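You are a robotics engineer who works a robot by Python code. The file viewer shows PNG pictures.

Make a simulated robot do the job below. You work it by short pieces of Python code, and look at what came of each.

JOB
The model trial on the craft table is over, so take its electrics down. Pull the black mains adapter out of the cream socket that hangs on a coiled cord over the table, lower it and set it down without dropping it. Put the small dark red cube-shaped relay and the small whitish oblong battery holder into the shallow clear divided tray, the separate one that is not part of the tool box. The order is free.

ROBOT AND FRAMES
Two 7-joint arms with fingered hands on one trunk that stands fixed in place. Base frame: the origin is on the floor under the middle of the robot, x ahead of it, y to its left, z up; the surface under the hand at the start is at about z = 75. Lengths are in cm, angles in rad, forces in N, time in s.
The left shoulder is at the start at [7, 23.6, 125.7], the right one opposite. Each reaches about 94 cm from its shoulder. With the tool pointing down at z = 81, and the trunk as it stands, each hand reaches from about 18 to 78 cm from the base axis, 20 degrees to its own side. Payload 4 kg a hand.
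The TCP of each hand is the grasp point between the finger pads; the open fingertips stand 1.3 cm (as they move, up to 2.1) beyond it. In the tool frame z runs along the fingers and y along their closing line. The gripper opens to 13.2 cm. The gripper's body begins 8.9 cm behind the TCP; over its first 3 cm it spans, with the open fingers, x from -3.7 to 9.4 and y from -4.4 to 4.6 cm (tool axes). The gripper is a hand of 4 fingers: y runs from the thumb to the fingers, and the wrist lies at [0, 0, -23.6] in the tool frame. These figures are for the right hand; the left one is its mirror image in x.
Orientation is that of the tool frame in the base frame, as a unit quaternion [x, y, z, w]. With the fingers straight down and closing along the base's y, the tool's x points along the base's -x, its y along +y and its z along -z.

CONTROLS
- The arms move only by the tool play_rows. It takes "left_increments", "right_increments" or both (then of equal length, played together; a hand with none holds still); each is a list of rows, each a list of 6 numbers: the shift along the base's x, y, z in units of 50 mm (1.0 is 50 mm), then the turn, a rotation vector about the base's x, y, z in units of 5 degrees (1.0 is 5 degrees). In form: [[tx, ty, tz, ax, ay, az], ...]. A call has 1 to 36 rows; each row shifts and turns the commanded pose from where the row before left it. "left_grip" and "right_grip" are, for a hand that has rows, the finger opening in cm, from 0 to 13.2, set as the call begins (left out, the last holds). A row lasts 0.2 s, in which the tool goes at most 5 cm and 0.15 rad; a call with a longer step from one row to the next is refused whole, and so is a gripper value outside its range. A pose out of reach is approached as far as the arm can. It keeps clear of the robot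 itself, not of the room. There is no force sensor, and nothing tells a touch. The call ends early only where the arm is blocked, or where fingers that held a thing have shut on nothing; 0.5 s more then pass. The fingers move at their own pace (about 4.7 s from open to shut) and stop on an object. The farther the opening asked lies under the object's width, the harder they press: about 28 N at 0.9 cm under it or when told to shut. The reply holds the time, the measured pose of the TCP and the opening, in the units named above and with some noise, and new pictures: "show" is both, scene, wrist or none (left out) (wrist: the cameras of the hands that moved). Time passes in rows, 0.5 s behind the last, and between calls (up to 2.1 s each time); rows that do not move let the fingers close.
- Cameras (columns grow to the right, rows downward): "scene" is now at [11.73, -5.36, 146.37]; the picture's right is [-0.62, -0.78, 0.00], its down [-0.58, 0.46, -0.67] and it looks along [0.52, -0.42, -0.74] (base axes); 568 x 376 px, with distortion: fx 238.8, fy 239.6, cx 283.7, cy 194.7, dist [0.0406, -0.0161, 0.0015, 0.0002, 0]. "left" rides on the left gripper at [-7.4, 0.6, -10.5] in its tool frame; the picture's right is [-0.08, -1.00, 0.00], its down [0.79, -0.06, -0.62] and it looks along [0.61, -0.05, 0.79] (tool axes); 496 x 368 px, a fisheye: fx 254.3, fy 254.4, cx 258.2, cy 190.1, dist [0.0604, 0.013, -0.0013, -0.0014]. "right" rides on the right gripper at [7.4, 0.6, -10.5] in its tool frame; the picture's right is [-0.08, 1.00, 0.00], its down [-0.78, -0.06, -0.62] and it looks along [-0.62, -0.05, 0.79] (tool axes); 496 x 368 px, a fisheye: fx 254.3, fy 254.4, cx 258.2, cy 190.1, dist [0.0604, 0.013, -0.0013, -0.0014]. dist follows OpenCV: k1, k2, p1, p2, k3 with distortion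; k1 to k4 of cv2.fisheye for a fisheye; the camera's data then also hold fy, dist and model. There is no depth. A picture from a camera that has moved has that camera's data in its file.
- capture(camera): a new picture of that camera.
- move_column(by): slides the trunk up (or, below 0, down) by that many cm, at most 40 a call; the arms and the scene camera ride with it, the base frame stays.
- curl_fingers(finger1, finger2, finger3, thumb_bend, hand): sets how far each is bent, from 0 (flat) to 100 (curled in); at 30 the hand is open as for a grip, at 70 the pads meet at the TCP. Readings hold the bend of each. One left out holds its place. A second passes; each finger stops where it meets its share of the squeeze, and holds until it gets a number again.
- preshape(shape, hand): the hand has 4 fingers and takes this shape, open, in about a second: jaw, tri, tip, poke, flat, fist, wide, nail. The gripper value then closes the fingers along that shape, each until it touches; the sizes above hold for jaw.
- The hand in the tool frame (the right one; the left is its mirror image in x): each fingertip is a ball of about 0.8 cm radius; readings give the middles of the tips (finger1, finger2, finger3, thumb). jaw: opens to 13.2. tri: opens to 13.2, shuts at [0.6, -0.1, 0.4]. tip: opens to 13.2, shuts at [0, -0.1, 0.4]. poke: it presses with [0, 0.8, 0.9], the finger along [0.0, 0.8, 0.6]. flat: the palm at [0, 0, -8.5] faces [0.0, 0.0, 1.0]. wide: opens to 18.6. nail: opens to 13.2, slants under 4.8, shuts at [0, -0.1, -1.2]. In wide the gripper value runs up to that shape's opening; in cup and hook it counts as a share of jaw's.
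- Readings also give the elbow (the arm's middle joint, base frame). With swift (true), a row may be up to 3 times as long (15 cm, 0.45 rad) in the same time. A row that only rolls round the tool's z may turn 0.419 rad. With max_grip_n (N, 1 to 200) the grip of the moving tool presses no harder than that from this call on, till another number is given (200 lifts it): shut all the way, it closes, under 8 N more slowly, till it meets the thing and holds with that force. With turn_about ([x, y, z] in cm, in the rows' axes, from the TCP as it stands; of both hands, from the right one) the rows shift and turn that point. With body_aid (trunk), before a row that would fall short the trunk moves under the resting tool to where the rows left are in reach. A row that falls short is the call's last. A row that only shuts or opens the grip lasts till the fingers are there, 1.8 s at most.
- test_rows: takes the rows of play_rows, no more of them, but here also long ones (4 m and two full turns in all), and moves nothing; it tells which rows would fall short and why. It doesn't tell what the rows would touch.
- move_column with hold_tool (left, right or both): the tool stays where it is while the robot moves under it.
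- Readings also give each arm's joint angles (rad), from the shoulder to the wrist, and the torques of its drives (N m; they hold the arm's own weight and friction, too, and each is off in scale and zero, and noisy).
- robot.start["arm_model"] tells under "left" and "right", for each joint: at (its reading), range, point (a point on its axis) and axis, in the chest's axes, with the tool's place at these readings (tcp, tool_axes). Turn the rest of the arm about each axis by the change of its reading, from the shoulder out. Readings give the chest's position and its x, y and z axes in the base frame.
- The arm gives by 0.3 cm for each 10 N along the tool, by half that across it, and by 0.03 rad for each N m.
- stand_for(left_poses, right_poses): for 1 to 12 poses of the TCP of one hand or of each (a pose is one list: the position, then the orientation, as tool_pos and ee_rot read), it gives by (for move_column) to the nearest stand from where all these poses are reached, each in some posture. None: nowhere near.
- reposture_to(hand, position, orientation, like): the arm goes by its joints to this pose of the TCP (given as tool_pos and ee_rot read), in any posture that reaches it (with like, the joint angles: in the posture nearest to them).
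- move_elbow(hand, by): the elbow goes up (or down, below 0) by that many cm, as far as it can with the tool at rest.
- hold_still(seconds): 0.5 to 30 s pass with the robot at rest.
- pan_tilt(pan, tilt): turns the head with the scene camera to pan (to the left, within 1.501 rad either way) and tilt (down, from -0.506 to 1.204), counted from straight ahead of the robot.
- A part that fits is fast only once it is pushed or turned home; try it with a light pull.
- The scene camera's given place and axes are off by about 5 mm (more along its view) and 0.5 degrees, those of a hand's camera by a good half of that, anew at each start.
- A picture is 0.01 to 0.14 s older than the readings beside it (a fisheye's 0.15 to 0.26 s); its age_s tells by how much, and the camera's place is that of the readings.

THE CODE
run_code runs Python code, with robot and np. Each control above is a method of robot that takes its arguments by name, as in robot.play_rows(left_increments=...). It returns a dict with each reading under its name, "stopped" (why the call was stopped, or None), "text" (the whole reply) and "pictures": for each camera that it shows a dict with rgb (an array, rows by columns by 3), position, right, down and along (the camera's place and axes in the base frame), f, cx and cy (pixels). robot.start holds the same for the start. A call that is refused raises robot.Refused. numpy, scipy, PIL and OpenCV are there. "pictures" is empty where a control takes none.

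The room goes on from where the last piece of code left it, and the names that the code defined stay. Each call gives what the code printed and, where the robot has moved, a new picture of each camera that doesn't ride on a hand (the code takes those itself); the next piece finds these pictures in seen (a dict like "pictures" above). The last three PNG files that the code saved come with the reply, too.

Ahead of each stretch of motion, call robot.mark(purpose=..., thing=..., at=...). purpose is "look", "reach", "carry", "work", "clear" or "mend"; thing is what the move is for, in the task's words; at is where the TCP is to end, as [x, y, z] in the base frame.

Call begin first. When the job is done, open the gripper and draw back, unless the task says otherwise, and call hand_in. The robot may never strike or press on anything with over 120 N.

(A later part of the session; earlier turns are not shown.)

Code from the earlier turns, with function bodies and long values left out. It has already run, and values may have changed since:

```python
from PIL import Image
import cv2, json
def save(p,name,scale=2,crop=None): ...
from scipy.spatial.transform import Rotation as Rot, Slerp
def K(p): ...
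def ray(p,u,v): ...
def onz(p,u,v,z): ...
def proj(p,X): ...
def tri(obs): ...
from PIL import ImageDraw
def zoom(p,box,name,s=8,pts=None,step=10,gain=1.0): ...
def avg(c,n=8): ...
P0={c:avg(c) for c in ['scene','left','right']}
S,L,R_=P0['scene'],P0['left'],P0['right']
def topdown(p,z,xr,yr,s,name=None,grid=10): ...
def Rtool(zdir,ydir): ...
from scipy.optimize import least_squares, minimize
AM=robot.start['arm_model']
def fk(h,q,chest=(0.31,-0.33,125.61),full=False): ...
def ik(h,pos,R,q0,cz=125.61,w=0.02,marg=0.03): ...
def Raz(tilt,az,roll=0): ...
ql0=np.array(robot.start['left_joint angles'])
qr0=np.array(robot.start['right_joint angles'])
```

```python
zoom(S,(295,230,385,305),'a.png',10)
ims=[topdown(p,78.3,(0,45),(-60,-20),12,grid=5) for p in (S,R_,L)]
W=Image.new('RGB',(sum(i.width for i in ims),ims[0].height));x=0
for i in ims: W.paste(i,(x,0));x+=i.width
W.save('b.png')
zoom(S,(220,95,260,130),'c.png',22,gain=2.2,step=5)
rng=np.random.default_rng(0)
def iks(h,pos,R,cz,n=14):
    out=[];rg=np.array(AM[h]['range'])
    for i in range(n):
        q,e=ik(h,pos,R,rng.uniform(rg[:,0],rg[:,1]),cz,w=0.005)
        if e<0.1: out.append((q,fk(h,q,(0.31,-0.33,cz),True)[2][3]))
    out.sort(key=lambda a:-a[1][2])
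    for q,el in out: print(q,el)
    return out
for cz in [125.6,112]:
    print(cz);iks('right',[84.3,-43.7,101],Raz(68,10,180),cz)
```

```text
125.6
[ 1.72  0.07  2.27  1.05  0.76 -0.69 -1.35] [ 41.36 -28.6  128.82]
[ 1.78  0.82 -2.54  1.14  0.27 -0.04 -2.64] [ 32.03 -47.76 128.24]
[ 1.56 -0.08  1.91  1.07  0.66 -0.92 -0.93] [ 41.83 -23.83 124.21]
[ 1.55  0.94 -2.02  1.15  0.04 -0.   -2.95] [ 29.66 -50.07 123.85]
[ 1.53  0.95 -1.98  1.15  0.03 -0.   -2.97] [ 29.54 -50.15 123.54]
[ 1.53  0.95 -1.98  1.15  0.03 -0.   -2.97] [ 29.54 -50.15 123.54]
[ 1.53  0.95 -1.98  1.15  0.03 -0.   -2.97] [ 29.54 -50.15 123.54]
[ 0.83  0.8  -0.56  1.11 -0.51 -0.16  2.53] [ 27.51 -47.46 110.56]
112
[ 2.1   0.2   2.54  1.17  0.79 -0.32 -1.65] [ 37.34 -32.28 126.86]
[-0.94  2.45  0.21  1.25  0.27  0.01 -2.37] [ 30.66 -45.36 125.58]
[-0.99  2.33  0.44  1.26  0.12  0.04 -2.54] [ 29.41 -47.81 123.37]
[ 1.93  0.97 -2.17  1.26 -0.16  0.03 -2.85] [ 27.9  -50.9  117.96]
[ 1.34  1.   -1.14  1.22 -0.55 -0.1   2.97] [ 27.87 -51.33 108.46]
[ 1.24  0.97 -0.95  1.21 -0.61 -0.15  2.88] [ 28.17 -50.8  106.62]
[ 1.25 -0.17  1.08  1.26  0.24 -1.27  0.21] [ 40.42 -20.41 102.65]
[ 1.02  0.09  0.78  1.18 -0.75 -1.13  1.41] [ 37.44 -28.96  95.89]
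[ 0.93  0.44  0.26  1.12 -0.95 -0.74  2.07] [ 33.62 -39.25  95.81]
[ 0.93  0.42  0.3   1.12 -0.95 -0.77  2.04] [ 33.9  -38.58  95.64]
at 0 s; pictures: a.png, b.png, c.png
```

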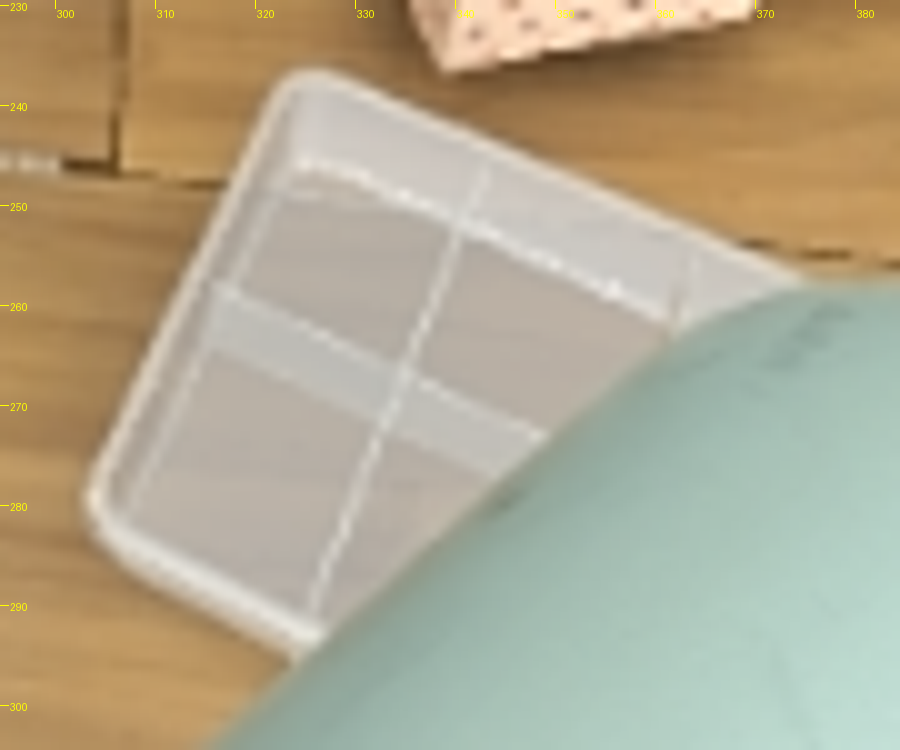

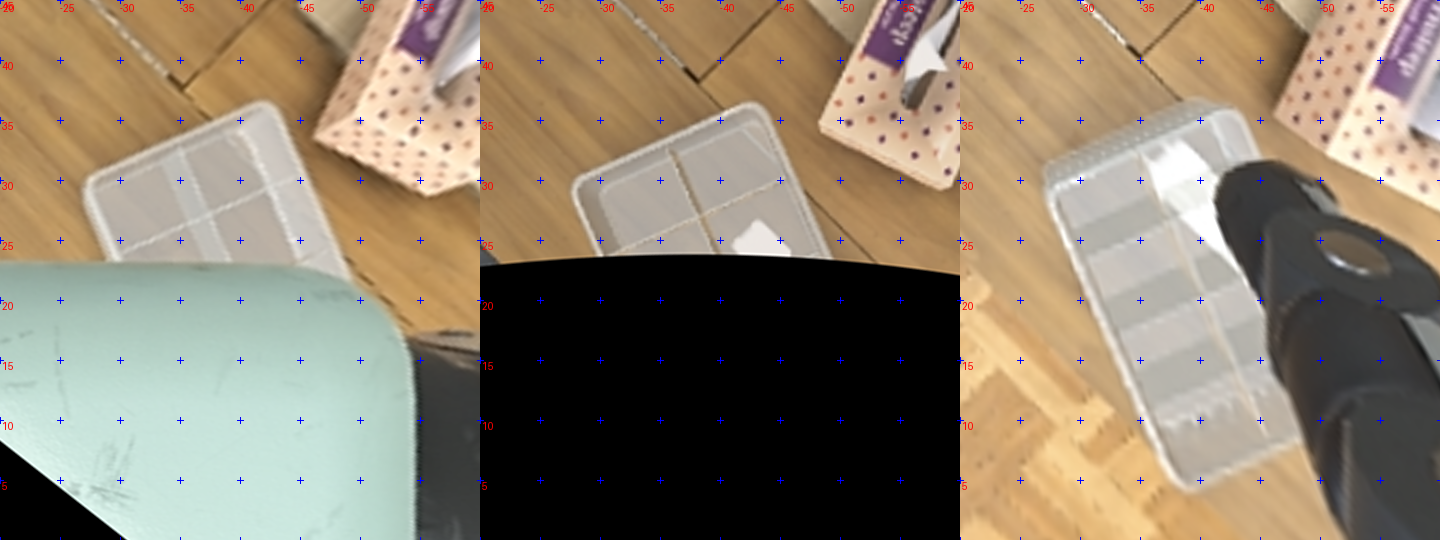

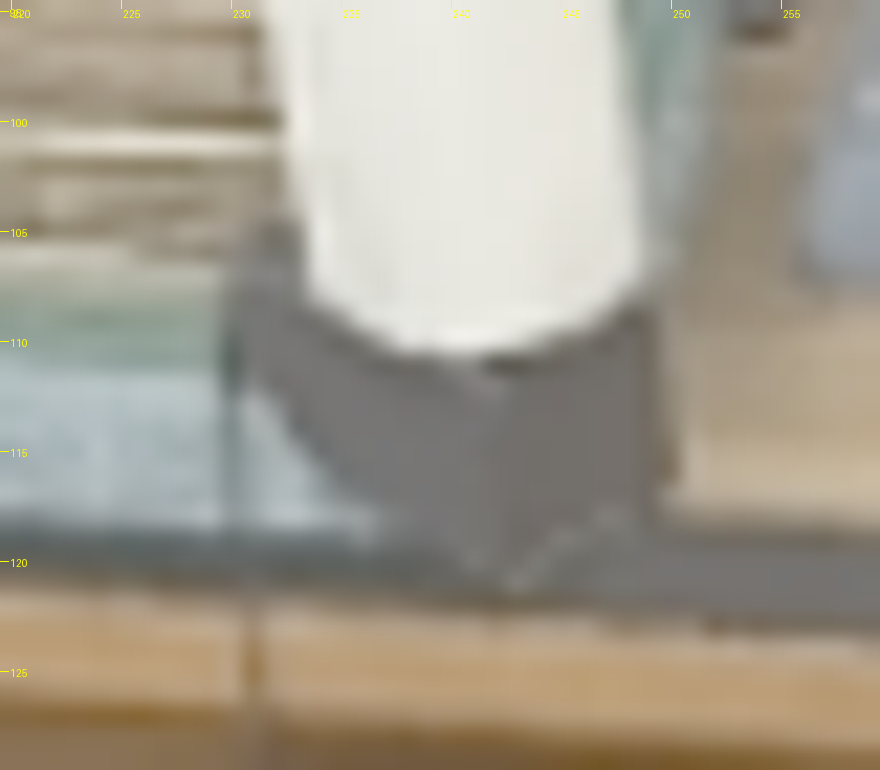

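```python
print('near bottom +y',tri([(S,242.8,120.8),(R_,303.5,277.8)]))
print('near bottom -y',tri([(S,249.7,116.5),(R_,288,280.7)]))
a,_=tri([(S,242,112.3),(R_,305.5,289)]);print('near top +y',a,_)
print('near top -y',tri([(S,249,108.3),(R_,289,292.5)]))
print('far top +y',onz(S,229.7,105.5,a[2]),onz(S,242,112.3,a[2]),onz(S,249,108.3,a[2]))
print('cross',tri([(S,335,266.5),(R_,311.5,15),(L,361,184)]))
ST=dict(robot.start)
def pose(h): return np.array(ST[h+'_tool_pos'],float),Rot.from_quat(ST[h+'_ee_rot'])
CMD={h:pose(h) for h in ['left','right']}
def path(start,wps,step=4.0,ang=0.13,n=None):
    """poses through waypoints, evenly timed"""
    P=[start]+[(np.array(p,float),R) for p,R in wps]
    c=[max(np.linalg.norm(P[i+1][0]-P[i][0])/step,(P[i+1][1]*P[i][1].inv()).magnitude()/ang,1e-6) for i in range(len(P)-1)]
    T=np.r_[0,np.cumsum(c)]; n=n or int(np.ceil(T[-1]))
    out=[]
    for t in np.linspace(0,T[-1],n+1)[1:]:
        i=min(np.searchsorted(T,t,'left')-1,len(c)-1);f=(t-T[i])/c[i]
        out.append((P[i][0]+f*(P[i+1][0]-P[i][0]),Rot.from_rotvec(f*(P[i+1][1]*P[i][1].inv()).as_rotvec())*P[i][1]))
    return out
def rows(start,ps):
    out=[];p0,R0=start
    for p,R in ps:
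        out.append([float(v) for v in np.r_[(p-p0)/5,np.degrees((R*R0.inv()).as_rotvec())/5]]);p0,R0=p,R
    return out
Rg=Raz(68,15,180)
pre=np.array([84.3,-43.7,101])-Rg.apply([0,0,13])
print(pre,np.degrees((Rg*CMD['right'][1].inv()).as_rotvec()))
for sg in [1,-1]:
    Rm=Raz(34,7,sg*90)
    ps=path(CMD['right'],[((CMD['right'][0]+pre)/2,Rm),(pre,Rg)])
    print(sg,len(ps),robot.test_rows(right_increments=rows(CMD['right'],ps))['text'])
    q=qr0
    for p,R in ps: q,e=ik('right',p,R,q)
    print(q,e)
```

```text
near bottom +y (array([ 81.52, -42.13, 100.1 ]), [0.37, 0.37])
near bottom -y (array([ 82.88, -45.95,  99.79]), [0.36, 0.36])
near top +y [ 81.07 -42.08 103.59] [0.35, 0.35]
near top -y (array([ 82.7 , -45.95, 103.19]), [0.46, 0.46])
far top +y [ 87.1  -40.84 103.59] [ 80.41 -41.79 103.59] [ 81.19 -45.18 103.59]
cross (array([ 26.99, -37.86,  77.9 ]), [0.39, 0.4, 0.37])
[ 72.66 -46.82 105.87] [  93.34   12.38 -138.72]
1 25 right hand would fall short: row 24, 25 (row 24: joint 1, 7 at its end (1 is at the shoulder); short by 0.9 cm and 0.052 rad; another posture of the arm reaches the last pose; with body_aid the robot looks for a place from which the rows are in reach)
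right fingertips at the last pose, as now bent (base frame): [[75.8, -53.6, 107.9], [74.9, -53.8, 105.7], [74.1, -54.0, 103.6], [71.0, -39.4, 105.8]]
[-1.12  1.76  0.78  1.66 -0.01  0.01  2.97] 4.814959335449709
-1 28 every row is in reach
right fingertips at the last pose, as now bent (base frame): [[75.8, -53.5, 107.9], [74.9, -53.7, 105.8], [74.1, -53.9, 103.7], [71.0, -39.3, 105.9]]
[-0.83  2.19  0.02  1.56  0.48 -0.03 -2.68] 7.481854129692905e-06
at 0 s; pictures: scene
```

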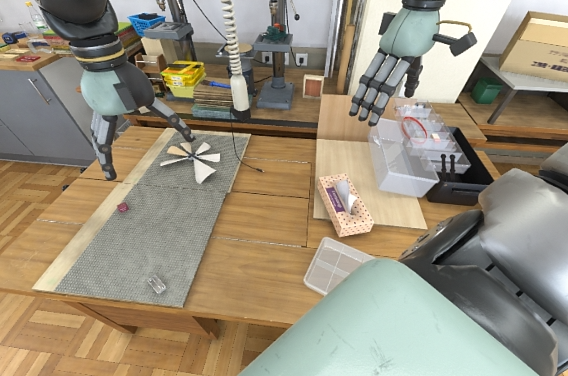

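```python
def test(h,wps,dz=0,start=None):
    ps=[(np.array(p,float)+[0,0,dz],R) for p,R in wps]
    t=robot.test_rows(**{h+'_increments':rows(start or CMD[h],ps)})['text']
    return t.split('\n')[0]
for dz in [0,15,23,28]:
    pre=np.array([70,-46.8,107.])
    mid=(CMD['right'][0]-[0,0,dz]+pre)/2
    w=[(mid,Raz(35,6,-90)),(pre,Raz(70,12,180)),([83,-44,102.3],Raz(70,12,180)),([70.5,-33.5,102.5],Raz(70,32,180)),([70.5,-33.5,95],Raz(70,32,180)),([60,-33,77.5],Raz(60,20,180)),([54,-34,85],Raz(55,20,180)),([56,6.5,90],Raz(0,12,180)),([56,6.5,77],Raz(0,12,180)),([56,6.5,88],Raz(0,12,180))]
    print(dz,'R a',test('right',w+[([28,-40,90],Raz(0,-66,180)),([28,-40,78],Raz(0,-66,180))],dz))
    print(dz,'R b',test('right',w+[([28,-40,90],Raz(0,114,180)),([28,-40,78],Raz(0,114,180))],dz))
    w=[([62,-23,110],Raz(90,-45)),([72,-33,109.5],Raz(90,-45)),([76.8,-37.3,109.5],Raz(90,-41)),([66,-25,109.5],Raz(85,-41)),([84,7,85],Raz(58,-8)),([92.6,6,77.5],Raz(58,-8)),([86,4,88],Raz(58,-8)),([55,-20,90],Raz(45,-45)),([28,-32.5,88],Raz(30,-66)),([28,-32.5,78],Raz(30,-66))]
    print(dz,'L',test('left',w,dz))
```

```text
0 R a right hand would fall short: row 3, 5, 6, 7, 8, 9, 10, 11 (row 3: joint 1, 2 at its end (1 is at the shoulder); short by 1.5 cm and 0.0 rad; another posture of the arm reaches the last pose; with body_aid the robot looks for a place from which the rows are in reach)
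0 R b right hand would fall short: row 3, 5, 6, 7, 8, 9, 10, 11, 12 (row 3: joint 1, 2 at its end (1 is at the shoulder); short by 1.5 cm and 0.0 rad; another posture of the arm reaches the last pose; with body_aid the robot looks for a place from which the rows are in reach)
0 L left hand would fall short: row 3, 6, 7, 9 (row 3: joint 2 at its end (1 is at the shoulder); short by 1.6 cm and 0.017 rad; another posture of the arm reaches the last pose; with body_aid the robot looks for a place from which the rows are in reach)
15 R a right hand would fall short: row 8, 9, 10, 11, 12 (row 8: joint 1, 2 at its end (1 is at the shoulder); short by 16.6 cm and 0.401 rad; another posture of the arm reaches the last pose; with body_aid the robot looks for a place from which the rows are in reach)
15 R b right hand would fall short: row 8, 9, 10, 11, 12 (row 8: joint 1, 2 at its end (1 is at the shoulder); short by 16.6 cm and 0.401 rad; another posture of the arm reaches the last pose; with body_aid the robot looks for a place from which the rows are in reach)
15 L left hand would fall short: row 9, 10 (row 9: joint 2 at its end (1 is at the shoulder); short by 1.2 cm and 0.017 rad; the last pose is in reach with the trunk moved by 10.0 cm; with body_aid the robot looks for a place from which the rows are in reach)
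23 R a right hand would fall short: row 8, 9, 10, 11, 12 (row 8: the arm would meet the other arm; short by 18.3 cm and 0.454 rad; the last pose is in reach with the trunk moved by 5.0 cm; with body_aid the robot looks for a place from which the rows are in reach)
23 R b right hand would fall short: row 8, 9, 10, 11, 12 (row 8: the arm would meet the other arm; short by 18.3 cm and 0.454 rad; the last pose is in reach with the trunk moved by -10.0 cm; with body_aid the robot looks for a place from which the rows are in reach)
23 L left hand would fall short: row 9, 10 (row 9: the arm would meet the robot's body; short by 1.2 cm and 0.017 rad; the last pose is in reach with the trunk moved by 20.0 cm; with body_aid the robot looks for a place from which the rows are in reach)
28 R a right hand would fall short: row 8, 9, 10, 11, 12 (row 8: the arm would meet the other arm; short by 19.0 cm and 0.454 rad; the last pose is in reach with the trunk moved by -5.0 cm; with body_aid the robot looks for a place from which the rows are in reach)
28 R b right hand would fall short: row 8, 9, 10, 11, 12 (row 8: the arm would meet the other arm; short by 19.0 cm and 0.454 rad; the last pose is in reach with the trunk moved by -5.0 cm; with body_aid the robot looks for a place from which the rows are in reach)
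28 L left hand would fall short: row 3, 9, 10 (row 3: the arm would meet the robot's body; short by 1.9 cm and 0.017 rad; the last pose is in reach with the trunk moved by -20.0 cm; with body_aid the robot looks for a place from which the rows are in reach)
at 0 s; pictures: scene
```

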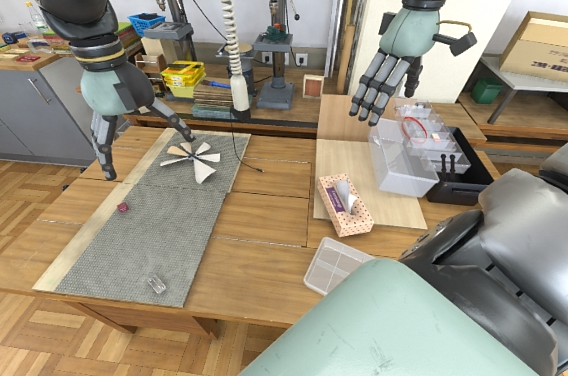

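```python
pre=np.array([68,-47.0,107.]);Rp=Raz(70,12,180)
for q0 in [[1.4,1.1,-1.7,1.6,0,0,-2.9],[1.7,1.1,-2.1,1.6,0,0,-2.7],[2.0,1.1,-2.4,1.6,0,0,-2.7],[0.6,0.8,-0.5,1.6,-0.5,0,2.6]]:
    q1,e=ik('right',pre,Rp,q0);print('q',q1,round(e,3),fk('right',q1,full=True)[2][3])
    a=CMD['right'][0];d=(pre-a)/np.linalg.norm(pre-a)
    ps=[fk('right',qr0+f*(q1-qr0))[0] for f in np.linspace(0,1,11)]
    print(np.array(ps).round(0).tolist(),max(np.linalg.norm(np.cross(p-a,d)) for p in ps))
    q=q1;cur=(pre,Rp)
    for p,R in [([83,-44,102.3],Raz(70,12,180)),([70.5,-33.5,102.5],Raz(70,32,180)),([70.5,-33.5,95],Raz(70,32,180)),([60,-33,77.5],Raz(60,20,180)),([54,-34,85],Raz(55,20,180)),([56,6.5,90],Raz(0,12,180)),([56,6.5,77],Raz(0,12,180)),([28,-40,90],Raz(0,-66,180)),([28,-40,78],Raz(0,-66,180))]:
        for pp,RR in path(cur,[(p,R)],8,0.3): q,e=ik('right',pp,RR,q)
        cur=(np.array(p,float),R);print('   ',p,q,round(e,2),fk('right',q,full=True)[2][3].round(0))
```

```text
q [ 2.23  1.41 -2.54  1.76 -0.08 -0.08 -2.97] 2.406 [ 14.34 -57.63 128.08]
[[34.0, -50.0, 124.0], [34.0, -55.0, 121.0], [34.0, -59.0, 117.0], [36.0, -61.0, 113.0], [40.0, -61.0, 108.0], [45.0, -59.0, 104.0], [50.0, -56.0, 102.0], [56.0, -53.0, 101.0], [61.0, -49.0, 102.0], [65.0, -47.0, 104.0], [69.0, -47.0, 107.0]] 16.54555044539274
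    [83, -44, 102.3] [ 1.75  0.92 -2.41  1.2   0.25 -0.   -2.78] 0.0 [ 30. -50. 127.]
    [70.5, -33.5, 102.5] [ 1.95  1.12 -2.54  1.62  0.28  0.15 -2.97] 1.85 [ 23. -54. 129.]
    [70.5, -33.5, 95] [ 1.7   1.02 -2.54  1.48  0.52  0.15 -2.97] 1.6 [ 27. -52. 126.]
    [60, -33, 77.5] [ 1.39  0.97 -2.54  1.58  0.55 -0.24 -2.97] 3.17 [ 27. -51. 119.]
    [54, -34, 85] [ 1.8   1.26 -2.54  2.03 -0.04 -0.42 -2.97] 4.76 [ 19. -56. 126.]
    [56, 6.5, 90] [ 1.79 -0.15 -2.11  1.2  -1.1   0.4  -1.97] 0.0 [ 41. -16. 131.]
    [56, 6.5, 77] [ 1.53 -0.23 -2.26  0.97 -0.96  0.33 -2.03] 0.0 [ 40. -13. 122.]
    [28, -40, 90] [ 2.3   1.54 -2.54  2.42 -1.44 -0.16 -1.13] 1.84 [ 11. -58. 126.]
    [28, -40, 78] [ 1.85  1.49 -2.54  2.23 -0.99 -0.38 -1.37] 0.0 [ 12. -58. 124.]
q [ 2.23  1.41 -2.54  1.76 -0.08 -0.08 -2.97] 2.406 [ 14.34 -57.63 128.08]
[[34.0, -50.0, 124.0], [34.0, -55.0, 121.0], [34.0, -59.0, 117.0], [36.0, -61.0, 113.0], [40.0, -61.0, 108.0], [45.0, -59.0, 104.0], [50.0, -56.0, 102.0], [56.0, -53.0, 101.0], [61.0, -49.0, 102.0], [65.0, -47.0, 104.0], [69.0, -47.0, 107.0]] 16.545554090973976
    [83, -44, 102.3] [ 1.75  0.92 -2.41  1.2   0.25 -0.   -2.78] 0.0 [ 30. -50. 127.]
    [70.5, -33.5, 102.5] [ 1.95  1.12 -2.54  1.62  0.28  0.15 -2.97] 1.85 [ 23. -54. 129.]
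    [70.5, -33.5, 95] [ 1.7   1.02 -2.54  1.48  0.52  0.15 -2.97] 1.6 [ 27. -52. 126.]
    [60, -33, 77.5] [ 1.39  0.97 -2.54  1.58  0.55 -0.24 -2.97] 3.17 [ 27. -51. 119.]
    [54, -34, 85] [ 1.8   1.26 -2.54  2.03 -0.04 -0.42 -2.97] 4.76 [ 19. -56. 126.]
    [56, 6.5, 90] [ 1.78 -0.15 -2.11  1.2  -1.1   0.4  -1.97] 0.0 [ 41. -16. 131.]
    [56, 6.5, 77] [ 1.53 -0.23 -2.26  0.97 -0.96  0.33 -2.03] 0.0 [ 40. -13. 122.]
    [28, -40, 90] [ 2.3   1.54 -2.54  2.42 -1.44 -0.16 -1.13] 1.84 [ 11. -58. 126.]
    [28, -40, 78] [ 1.85  1.49 -2.54  2.23 -0.99 -0.38 -1.37] 0.0 [ 12. -58. 124.]
q [ 2.23  1.41 -2.54  1.76 -0.08 -0.08 -2.97] 2.406 [ 14.34 -57.63 128.08]
[[34.0, -50.0, 124.0], [34.0, -55.0, 121.0], [34.0, -59.0, 117.0], [36.0, -61.0, 113.0], [40.0, -61.0, 108.0], [45.0, -59.0, 104.0], [50.0, -56.0, 102.0], [56.0, -53.0, 101.0], [61.0, -49.0, 102.0], [65.0, -47.0, 104.0], [69.0, -47.0, 107.0]] 16.545554399651333
    [83, -44, 102.3] [ 1.75  0.92 -2.41  1.2   0.25 -0.   -2.78] 0.0 [ 30. -50. 127.]
    [70.5, -33.5, 102.5] [ 1.95  1.12 -2.54  1.62  0.28  0.15 -2.97] 1.85 [ 23. -54. 129.]
    [70.5, -33.5, 95] [ 1.7   1.02 -2.54  1.48  0.52  0.15 -2.97] 1.6 [ 27. -52. 126.]
    [60, -33, 77.5] [ 1.39  0.97 -2.54  1.58  0.55 -0.24 -2.97] 3.17 [ 27. -51. 119.]
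    [54, -34, 85] [ 1.8   1.26 -2.54  2.03 -0.04 -0.42 -2.97] 4.76 [ 19. -56. 126.]
    [56, 6.5, 90] [ 1.78 -0.15 -2.11  1.2  -1.1   0.4  -1.97] 0.0 [ 41. -16. 131.]
    [56, 6.5, 77] [ 1.53 -0.23 -2.26  0.97 -0.96  0.33 -2.03] 0.0 [ 40. -13. 122.]
    [28, -40, 90] [ 2.3   1.54 -2.54  2.42 -1.44 -0.16 -1.13] 1.84 [ 11. -58. 126.]
    [28, -40, 78] [ 1.85  1.49 -2.54  2.23 -0.99 -0.38 -1.37] 0.0 [ 12. -58. 124.]
q [ 0.1   1.18  0.03  1.76 -0.53 -0.14  2.82] 0.0 [ 11.45 -55.81 112.96]
[[34.0, -50.0, 124.0], [38.0, -50.0, 121.0], [42.0, -50.0, 118.0], [46.0, -50.0, 116.0], [50.0, -49.0, 114.0], [54.0, -48.0, 112.0], [58.0, -47.0, 111.0], [61.0, -46.0, 110.0], [64.0, -46.0, 109.0], [66.0, -46.0, 108.0], [68.0, -47.0, 107.0]] 2.048555065911075
    [83, -44, 102.3] [ 0.75  0.79 -0.38  1.15 -0.58 -0.16  2.44] 0.0 [ 26. -47. 109.]
    [70.5, -33.5, 102.5] [ 0.41  0.97 -0.25  1.64 -0.68  0.01  2.57] 0.0 [ 18. -52. 108.]
    [70.5, -33.5, 95] [ 0.34  0.91 -0.3   1.53 -0.58  0.06  2.44] 0.0 [ 17. -50. 106.]
    [60, -33, 77.5] [-0.08  0.83 -0.31  1.66 -0.24 -0.16  2.33] 0.0 [  8. -49. 101.]
    [54, -34, 85] [-0.34  1.07 -0.09  2.01 -0.32 -0.31  2.59] 0.0 [  4. -54. 109.]
    [56, 6.5, 90] [ 0.57 -0.32 -0.46  1.38 -0.   -1.98  1.91] 1.44 [ 27. -11. 100.]
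    [56, 6.5, 77] [ 0.51 -0.29 -0.47  1.15 -0.   -1.72  1.92] 0.0 [ 25. -12.  98.]
    [28, -40, 90] [-0.26 -0.2   0.63  2.48  0.   -1.98  2.06] 5.7 [  1. -19.  92.]
    [28, -40, 78] [-0.26 -0.19  0.64  2.26  0.   -1.94  2.06] 0.0 [  1. -19.  92.]
at 0 s; pictures: none, as the robot has not moved
```

```python
def upd(r,show=('tool_pos','finger_gap','joint angles','elbow'),hs=('left','right')):
    ST.update({k:v for k,v in r.items() if k not in('pictures','text')})
    print('t',r.get('t'),'stopped:',r.get('stopped'),'chest',ST['chest position'])
    for h in hs: print(h,{k:ST[h+'_'+k] for k in show})
    return r
q1,e=ik('right',pre,Rp,[0.1,0.85,0.1,1.75,-0.8,-0.4,2.4]);print(q1,e)
print(np.array([fk('right',qr0+f*(q1-qr0))[0] for f in np.linspace(0,1,11)]).round(0).tolist())
robot.mark(purpose='reach',thing='black mains adapter',at=pre.tolist())
r=upd(robot.reposture_to(hand='right',position=pre.tolist(),orientation=Rp.as_quat().tolist(),like=q1.tolist()))
print(r['text'])
CMD['right']=(pre.copy(),Rp)
R1=avg('right');S1=avg('scene')
save(R1,'a.png',2.5)
```

```text
[ 0.19  0.88  0.28  1.72 -0.85 -0.28  2.6 ] 7.943813275832428e-06
[[34.0, -50.0, 124.0], [38.0, -50.0, 121.0], [42.0, -50.0, 119.0], [47.0, -49.0, 117.0], [51.0, -48.0, 115.0], [55.0, -47.0, 114.0], [58.0, -46.0, 113.0], [62.0, -46.0, 112.0], [64.0, -46.0, 111.0], [66.0, -47.0, 109.0], [68.0, -47.0, 107.0]]
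t 4.6 stopped: None chest [0.36, -0.37, 125.64]
left {'tool_pos': [55.26, -8.32, 119.13], 'finger_gap': 13.18, 'joint angles': [2.419, -0.26, -2.26, 1.124, -1.093, 1.117, -1.778], 'elbow': [30.03, 12.3, 148.97]}
right {'tool_pos': [67.82, -46.97, 106.82], 'finger_gap': 13.19, 'joint angles': [0.115, 1.019, 0.187, 1.761, -0.705, -0.216, 2.709], 'elbow': [12.25, -53.54, 108.72]}
t: 4.6
left_tool_pos: [55.26, -8.32, 119.13]
left_ee_rot: [0.0, 1.0, 0.002, 0.0]
left_finger_gap: 13.18
left_shape: jaw
left_bend: [30.0, 30.0, 30.0, 30.0]
left_fingertips: [[-2.31, 7.45, 0.48], [-0.01, 7.38, 0.49], [2.29, 7.36, 0.48], [-0.01, -7.61, 0.3]]
left_joint angles: [2.419, -0.26, -2.26, 1.124, -1.093, 1.117, -1.778]
left_joint torques: [17.93, 8.34, 2.38, -6.73, -0.09, 0.17, -0.13]
left_elbow: [30.03, 12.3, 148.97]
right_tool_pos: [67.82, -46.97, 106.82]
right_ee_rot: [0.815, 0.083, 0.57, -0.061]
right_finger_gap: 13.19
right_shape: jaw
right_bend: [30.0, 30.0, 30.0, 30.0]
right_fingertips: [[2.32, 7.43, 0.53], [0.0, 7.45, 0.48], [-2.32, 7.36, 0.58], [0.0, -7.52, 0.4]]
right_joint angles: [0.115, 1.019, 0.187, 1.761, -0.705, -0.216, 2.709]
right_joint torques: [11.57, 15.14, 9.19, 6.0, 1.58, 0.43, 0.08]
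right_elbow: [12.25, -53.54, 108.72]
trunk travel left (down, up): [-73.6, 20.4]
chest position: [0.36, -0.37, 125.64]
chest axes: [[1.0, 0.0, -0.003], [0.0, 1.0, 0.0024], [0.003, -0.0024, 1.0]]
head pan, tilt: [-0.674, 0.838]
at 5 s; pictures: scene, a.png
```

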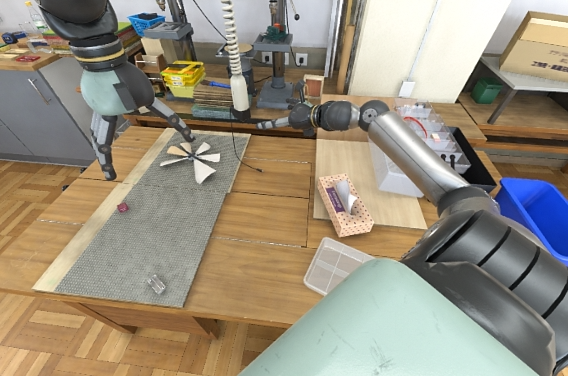

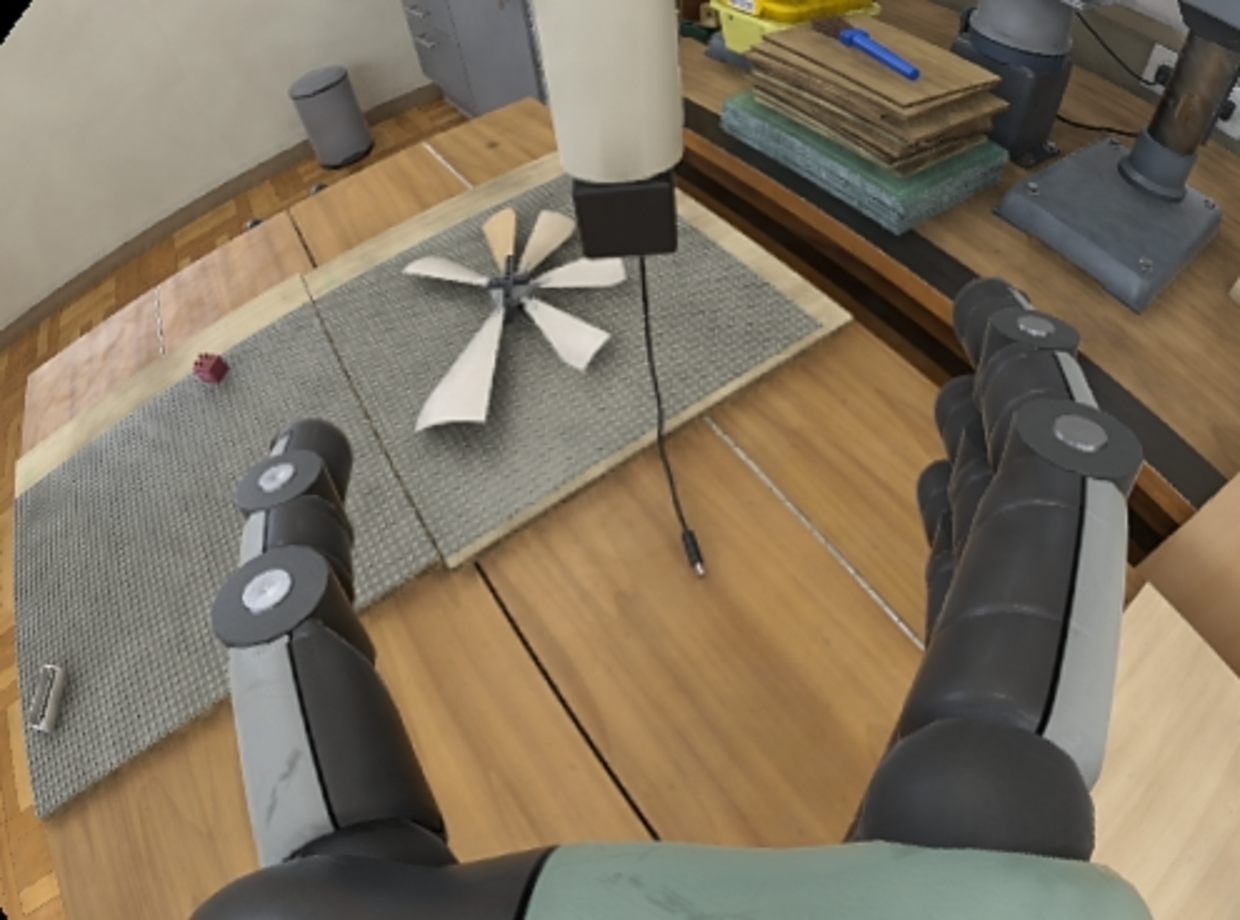

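```python
zoom(R1,(210,40,290,115),'a.png',12,gain=2.2,step=5)
zoom(R1,(68,132,100,162),'b.png',24,gain=1.3,step=5)
zoom(S1,(220,70,400,160),'c.png',7,gain=1.5)
print({k:v for k,v in R1.items() if k!='rgb'})
```

```text
{'position': array([ 60.71, -49.02, 117.66]), 'right': array([ 0.18, -0.98, -0.08]), 'down': array([-0.84, -0.11, -0.53]), 'along': array([ 0.51,  0.16, -0.85]), 'f': 254.3, 'cx': 258.2, 'cy': 190.1, 'fy': 254.4, 'dist': array([ 0.06,  0.01, -0.  , -0.  ]), 'model': 'fisheye', 'age_s': 0.175}
at 5 s; pictures: a.png, b.png, c.png
```

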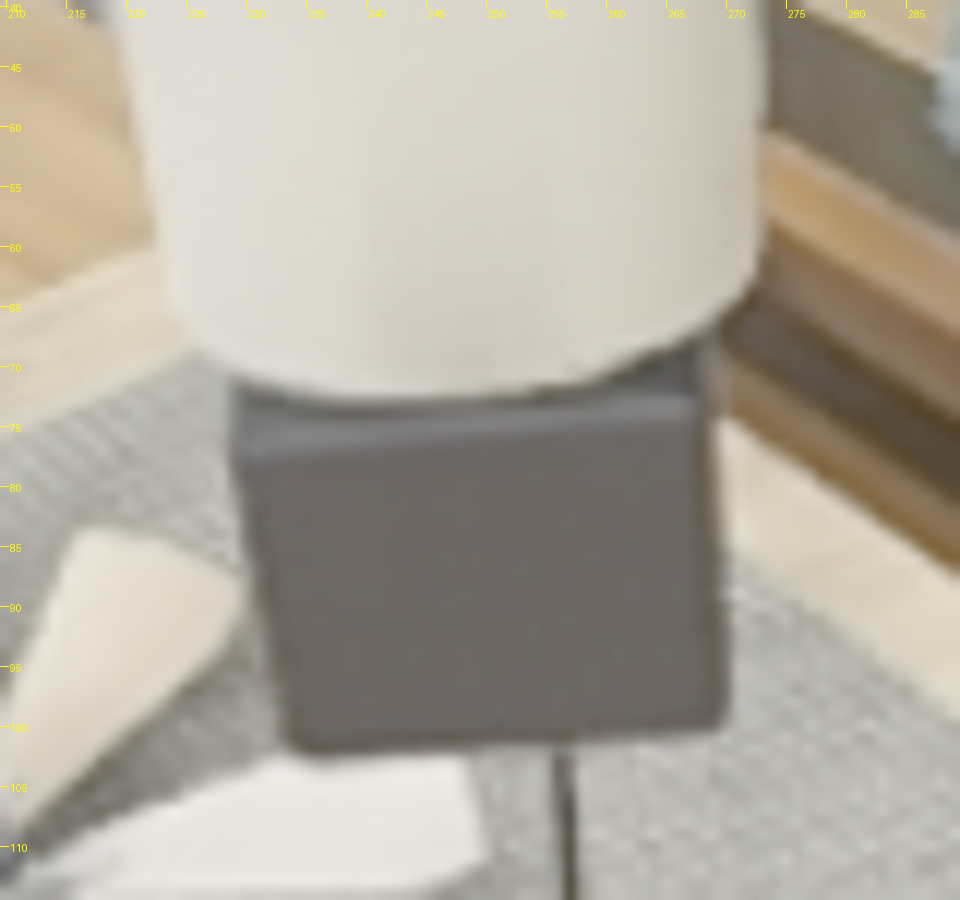

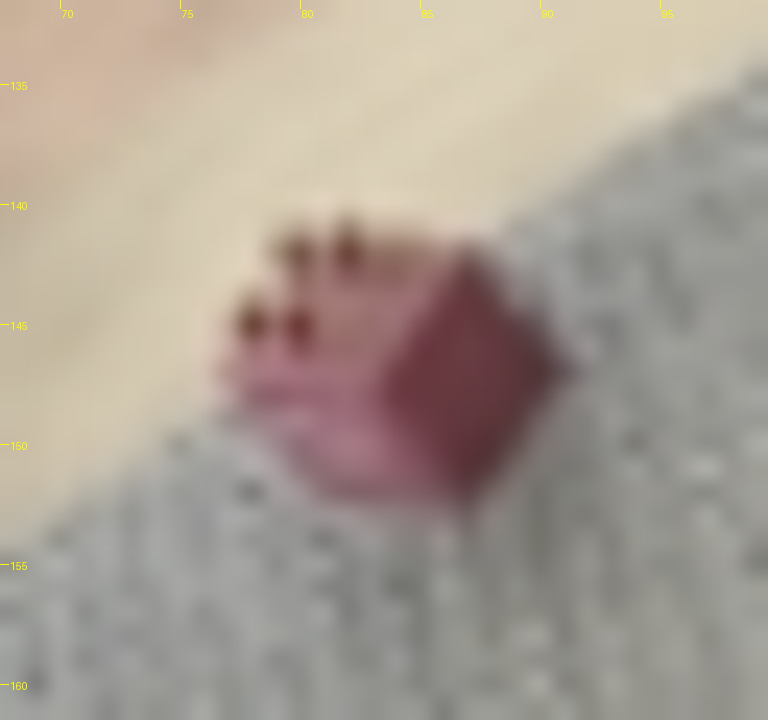

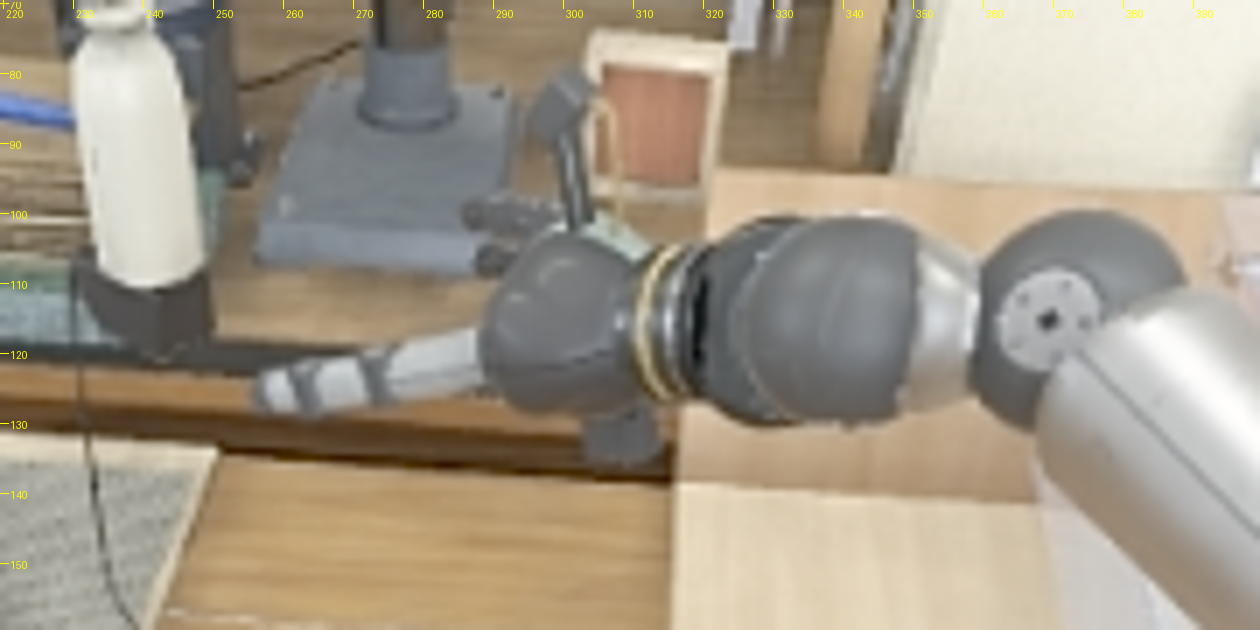

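```python
def sheet(items,name,half=10,s=12,cols=6):
    n=len(items);w=(2*half+1)*s
    W=Image.new('RGB',(cols*(w+4),((n+cols-1)//cols)*(w+4)))
    for i,(lab,p,u,v) in enumerate(items):
        x0,y0=int(round(u))-half,int(round(v))-half
        im=Image.fromarray(p['rgb']).crop((x0,y0,x0+2*half+1,y0+2*half+1)).resize((w,w),Image.BICUBIC)
        d=ImageDraw.Draw(im);X=(u-x0+.5)*s;Y=(v-y0+.5)*s
        d.ellipse([X-2,Y-2,X+2,Y+2],fill='red');d.text((2,2),'%s %.1f %.1f'%(lab,u,v),fill='cyan')
        W.paste(im,((i%cols)*(w+4),(i//cols)*(w+4)))
    W.save(name)
V={'S':S,'R0':R_,'L0':L,'R1':R1}
OBS={'lead':{'S':(263.3,171),'R0':(276.1,203.4),'R1':(280.3,229.3)},
'matfar':{'S':(250.7,133.3),'R0':(249.6,258.6),'R1':(340,126.5)},
'matnear':{'S':(182.5,307),'R0':(453,101),'L0':(202,95),'R1':(15,327)},
'gap':{'S':(306.2,246.3),'R0':(313,68),'L0':(367.5,137)},
'gap2':{'S':(309,198),'R0':(252,132.7),'L0':(440,89)},
'matmid':{'S':(229.3,192.5),'R0':(335.5,193.5),'R1':(179.5,226.5)}}
sheet([(k+' '+c,V[c],*uv) for k in OBS for c,uv in OBS[k].items()],'a.png',half=8,s=12,cols=7)
def tips(h):
    p,R=pose(h);return p+R.apply(np.array(ST[h+'_fingertips']))
zoom(S1,(245,85,325,145),'b.png',12,pts=proj(S1,tips('right')),step=5)
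zoom(S1,(90,120,210,190),'c.png',9,pts=proj(S1,tips('left')),step=5)
```

```text
at 5 s; pictures: a.png, b.png, c.png
```

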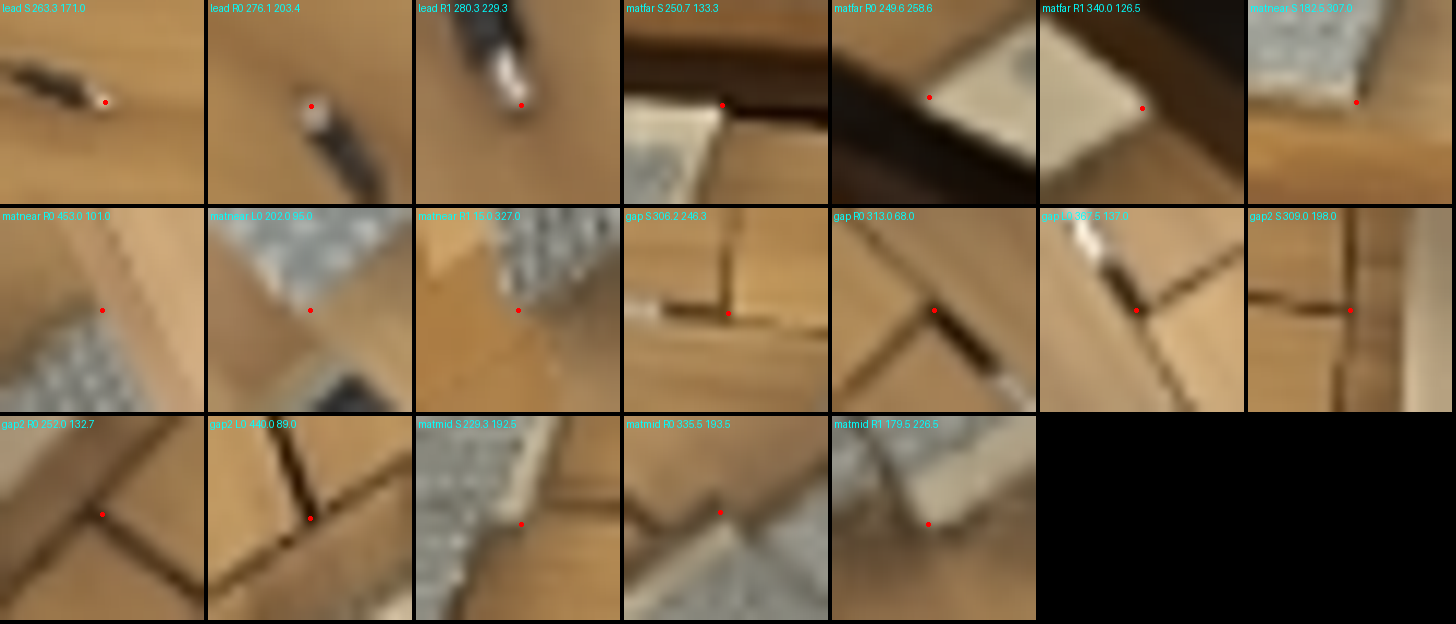

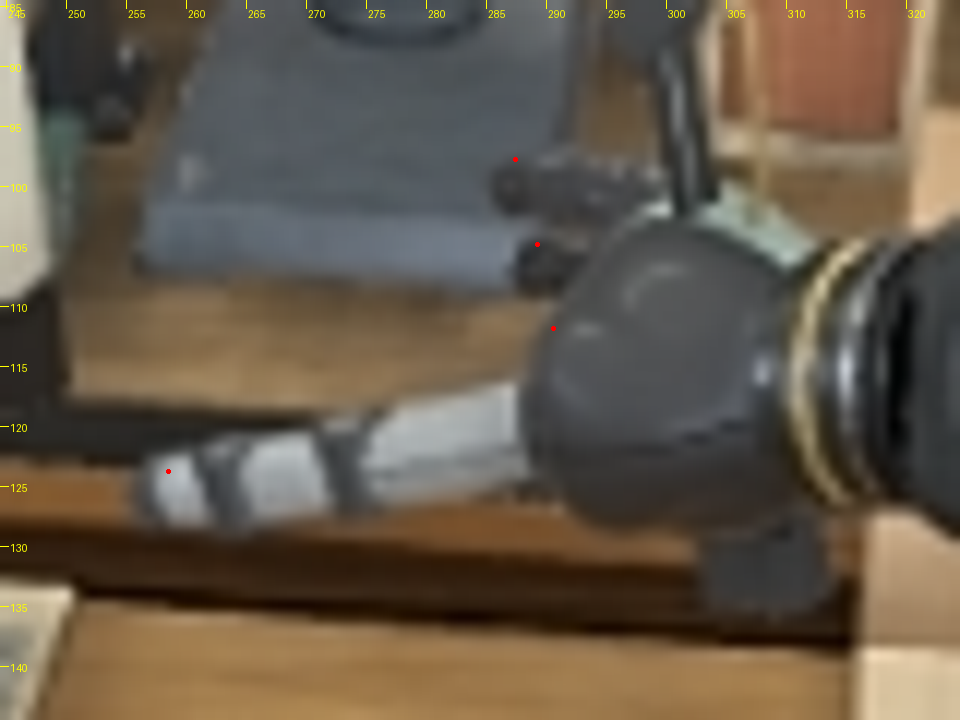

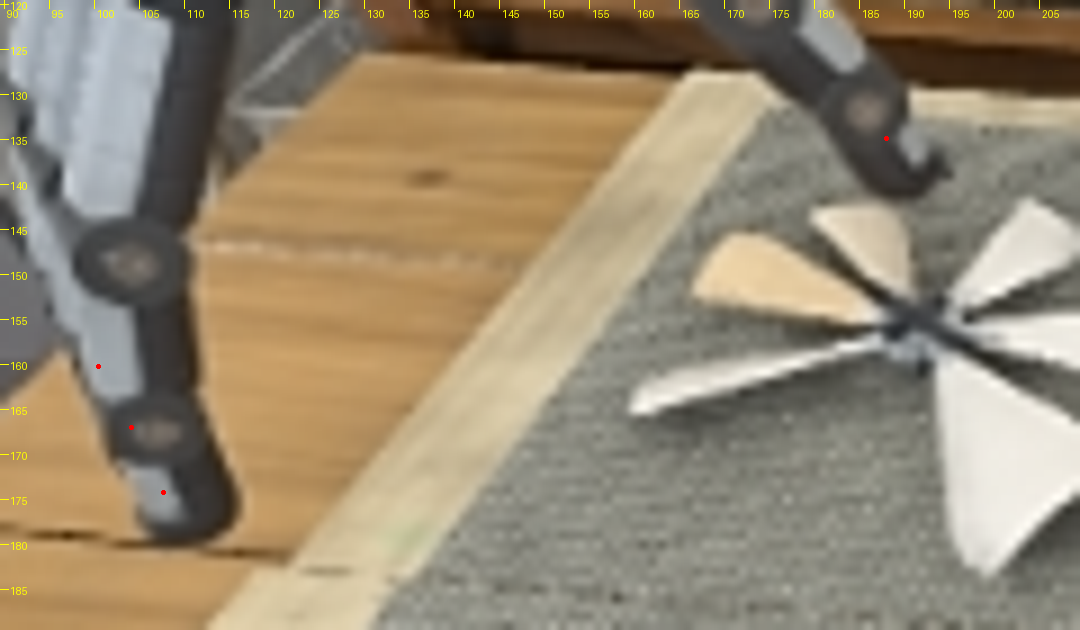

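```python
OBS['matnear']={'S':(182.5,307),'R0':(453,101),'L0':(201.3,95),'R1':(15,326.3)}
OBS['gap']['L0']=(368,137.4);OBS['gap2']={'S':(309,198),'R0':(251.2,132.6),'L0':(440.3,89)}
OBS['matmid']={'S':(229.2,192.2),'R0':(335.7,194),'R1':(179.5,226.7)}
OBS['ad_b+']={'S':(242.8,120.8),'R0':(303.5,277.8),'R1':(233.3,102.8)}
OBS['ad_b-']={'S':(249.7,116.5),'R0':(288,280.7),'R1':(270.3,100.3)}
OBS['ad_t+']={'S':(242,112.3),'R0':(305.5,289),'R1':(228.5,77.5)}
OBS['ad_t-']={'S':(249,108.3),'R0':(289,292.5),'R1':(269,73)}
OBS['relay']={'S':(122.3,207),'R1':(84,147.2)}
tr=tips('right');tl=tips('left')
KN=[('S',tr[0],(287.7,100)),('S',tr[1],(289.5,106.9)),('S',tr[3],(258.7,125.4)),('S',tl[2],(110.5,174.7)),('S',tl[3],(189.8,137))]
def corr(p,x):
    q=dict(p);A=np.stack([p['right'],p['down'],p['along']],1)
    q['position']=p['position']+A@x[:3];A=A@Rot.from_rotvec(x[3:6]).as_matrix()
    q['right'],q['down'],q['along']=A.T;return q
def BA(verbose=True):
    names=list(OBS);vs=list(V);cams=['S','R','L']
    X0=np.array([tri([(V[c],*uv) for c,uv in OBS[k].items()])[0] for k in names])
    sig={'S':np.r_[.4,.4,.7,[.007]*3],'R':np.r_[.25,.25,.35,[.004]*3],'L':np.r_[.25,.25,.35,[.004]*3]};sv=np.r_[[.06]*3,[.0015]*3]
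    def un(x):
        m={c:x[6*i:6*i+6] for i,c in enumerate(cams)};d={v:x[18+6*i:24+6*i] for i,v in enumerate(vs)}
        return m,d,x[18+6*len(vs):].reshape(-1,3)
    def f(x):
        m,d,X=un(x);C={v:corr(V[v],m[v[0]]+d[v]) for v in vs};o=[]
        for k,Xk in zip(names,X):
            for c,uv in OBS[k].items(): o.append((proj(C[c],Xk)[0]-uv)/0.5)
        for c,Xk,uv in KN: o.append((proj(C[c],Xk)[0]-uv)/(0.7 if c[0]=='S' else 2))
        o+=[m[c]/sig[c] for c in cams]+[d[v]/sv for v in vs]
        return np.concatenate(o)
    s=least_squares(f,np.r_[np.zeros(18+6*len(vs)),X0.ravel()],loss='soft_l1',x_scale='jac')
    m,d,X=un(s.x);C={v:corr(V[v],m[v[0]]+d[v]) for v in vs}
    if verbose:
        for c in cams: print(c,m[c][:3],np.degrees(m[c][3:]))
        for k,Xk in zip(names,X): print(k,Xk,{c:(proj(C[c],Xk)[0]-uv).round(1).tolist() for c,uv in OBS[k].items()})
    return m,C,dict(zip(names,X))
MT,C,PT=BA()
z=PT['ad_t+'][2]
print('far top',onz(C['S'],229.7,105.5,z))
print('socket',[onz(C['R1'],u,v,z+0.1) for u,v in [(222.5,62),(272.7,59),(247,72.5)]])
print('socket top',tri([(C['S'],236.5,75),(C['R0'],303,338)]))
```

```text
S [ 0.1  -0.11 -0.67] [ 0.22 -0.05 -0.29]
R [ 0.2  -0.01  0.01] [-0.04  0.3   0.06]
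L [ 0.17 -0.04  0.06] [0.01 0.08 0.11]
lead [ 78.41 -46.99  75.6 ] {'S': [-0.1, -0.1], 'R0': [-0.2, -0.0], 'R1': [-0.1, 0.0]}
matfar [104.75 -57.61  76.6 ] {'S': [-0.2, 0.2], 'R0': [0.2, 0.6], 'R1': [0.2, 0.3]}
matnear [46.05  3.03 76.05] {'S': [-0.2, -0.0], 'R0': [0.1, -0.1], 'L0': [0.1, -0.1], 'R1': [-0.0, 0.1]}
gap [ 38.91 -36.95  75.2 ] {'S': [-0.0, 0.2], 'R0': [-0.0, 0.1], 'L0': [0.1, 0.1]}
gap2 [ 54.49 -52.47  75.13] {'S': [-0.1, -0.1], 'R0': [-0.1, 0.0], 'L0': [-0.1, 0.0]}
matmid [ 75.77 -28.61  76.28] {'S': [0.1, 0.1], 'R0': [0.3, 0.3], 'R1': [0.1, 0.1]}
ad_b+ [ 81.04 -41.74 100.89] {'S': [-0.2, -0.3], 'R0': [-0.0, -0.1], 'R1': [-0.0, 0.1]}
ad_b- [ 82.12 -45.48 100.63] {'S': [0.2, 0.0], 'R0': [0.1, -0.4], 'R1': [0.0, -0.2]}
ad_t+ [ 80.89 -41.77 104.15] {'S': [-0.2, -0.2], 'R0': [-0.5, 0.0], 'R1': [-0.1, 0.1]}
ad_t- [ 82.09 -45.5  104.01] {'S': [-0.0, -0.5], 'R0': [0.2, -0.4], 'R1': [0.1, -0.0]}
relay [91.92  6.13 77.78] {'S': [0.2, 0.4], 'R1': [-0.1, -0.3]}
far top [ 87.46 -40.78 104.15]
socket [array([ 83.66, -40.41, 104.25]), array([ 84.42, -45.54, 104.25]), array([ 81.67, -43.44, 104.25])]
socket top (array([ 83.8 , -43.28, 115.1 ]), [0.03, 0.03])
at 5 s; pictures: none, as the robot has not moved
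```

```python
def go(left=None,right=None,lg=None,rg=None,step=4.0,ang=0.13,n=None,hold=0,check=True,**kw):
    W={h:w for h,w in (('left',left),('right',right)) if w is not None}
    if n is None: n=max(len(path(CMD[h],w,step,ang)) for h,w in W.items())
    args={};PS={}
    for h,w in W.items():
        PS[h]=path(CMD[h],w,step,ang,n);args[h+'_increments']=rows(CMD[h],PS[h])+[[0.]*6]*hold
    if check:
        t=robot.test_rows(**args)['text']
        if 'fall short' in t: print('NOT PLAYED',t);return None
    if lg is not None: args['left_grip']=lg
    if rg is not None: args['right_grip']=rg
    r=upd(robot.play_rows(**args,**kw),hs=list(W))
    for h in W:
        CMD[h]=PS[h][-1];p,R=pose(h)
        print(h,'err',p-CMD[h][0],np.degrees((R*CMD[h][1].inv()).as_rotvec()),'tips',ST[h+'_fingertips'],'bend',ST[h+'_bend'],'tq',ST[h+'_joint torques'])
    return r
G=np.array([84.06,-43.08,102.5]);Rg=Raz(70,12,180);pg=G-Rg.apply([0,0,1.15])
robot.mark(purpose='reach',thing='black mains adapter',at=pg.tolist())
upd(robot.preshape(shape='tip',hand='right'),show=('tool_pos','fingertips','bend'),hs=['right'])
r=go(right=[(pg,Rg)],rg=7.0,n=11)
R2=avg('right');S2=avg('scene')
save(R2,'a.png',2.5);zoom(S2,(200,50,320,150),'b.png',9,gain=1.6)
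```

```text
t 5.5 stopped: None chest [0.39, -0.39, 125.72]
right {'tool_pos': [67.84, -46.96, 106.84], 'fingertips': [[2.37, 10.2, -1.22], [0.0, 7.45, 0.48], [-2.38, 10.19, -1.2], [0.01, -7.61, 0.38]], 'bend': [2.0, 30.0, 2.0, 27.0]}
t 8.2 stopped: None chest [0.63, -0.24, 125.77]
right {'tool_pos': [82.9, -43.31, 102.84], 'finger_gap': 7.0, 'joint angles': [0.696, 0.731, -0.234, 1.201, -0.639, -0.241, 2.375], 'elbow': [26.27, -46.26, 107.57]}
right err [-0.1  -0.01 -0.05] [ 0.2   0.08 -0.08] tips [[2.32, 10.08, -1.03], [0.07, 4.19, 0.49], [-2.3, 10.35, -1.32], [-0.04, -4.52, 0.41]] bend [1.0, 49.0, 0.0, 48.0] tq [19.54, 9.17, 7.19, 8.67, 1.41, 0.63, 0.08]
at 8 s; pictures: scene, a.png, b.png
```

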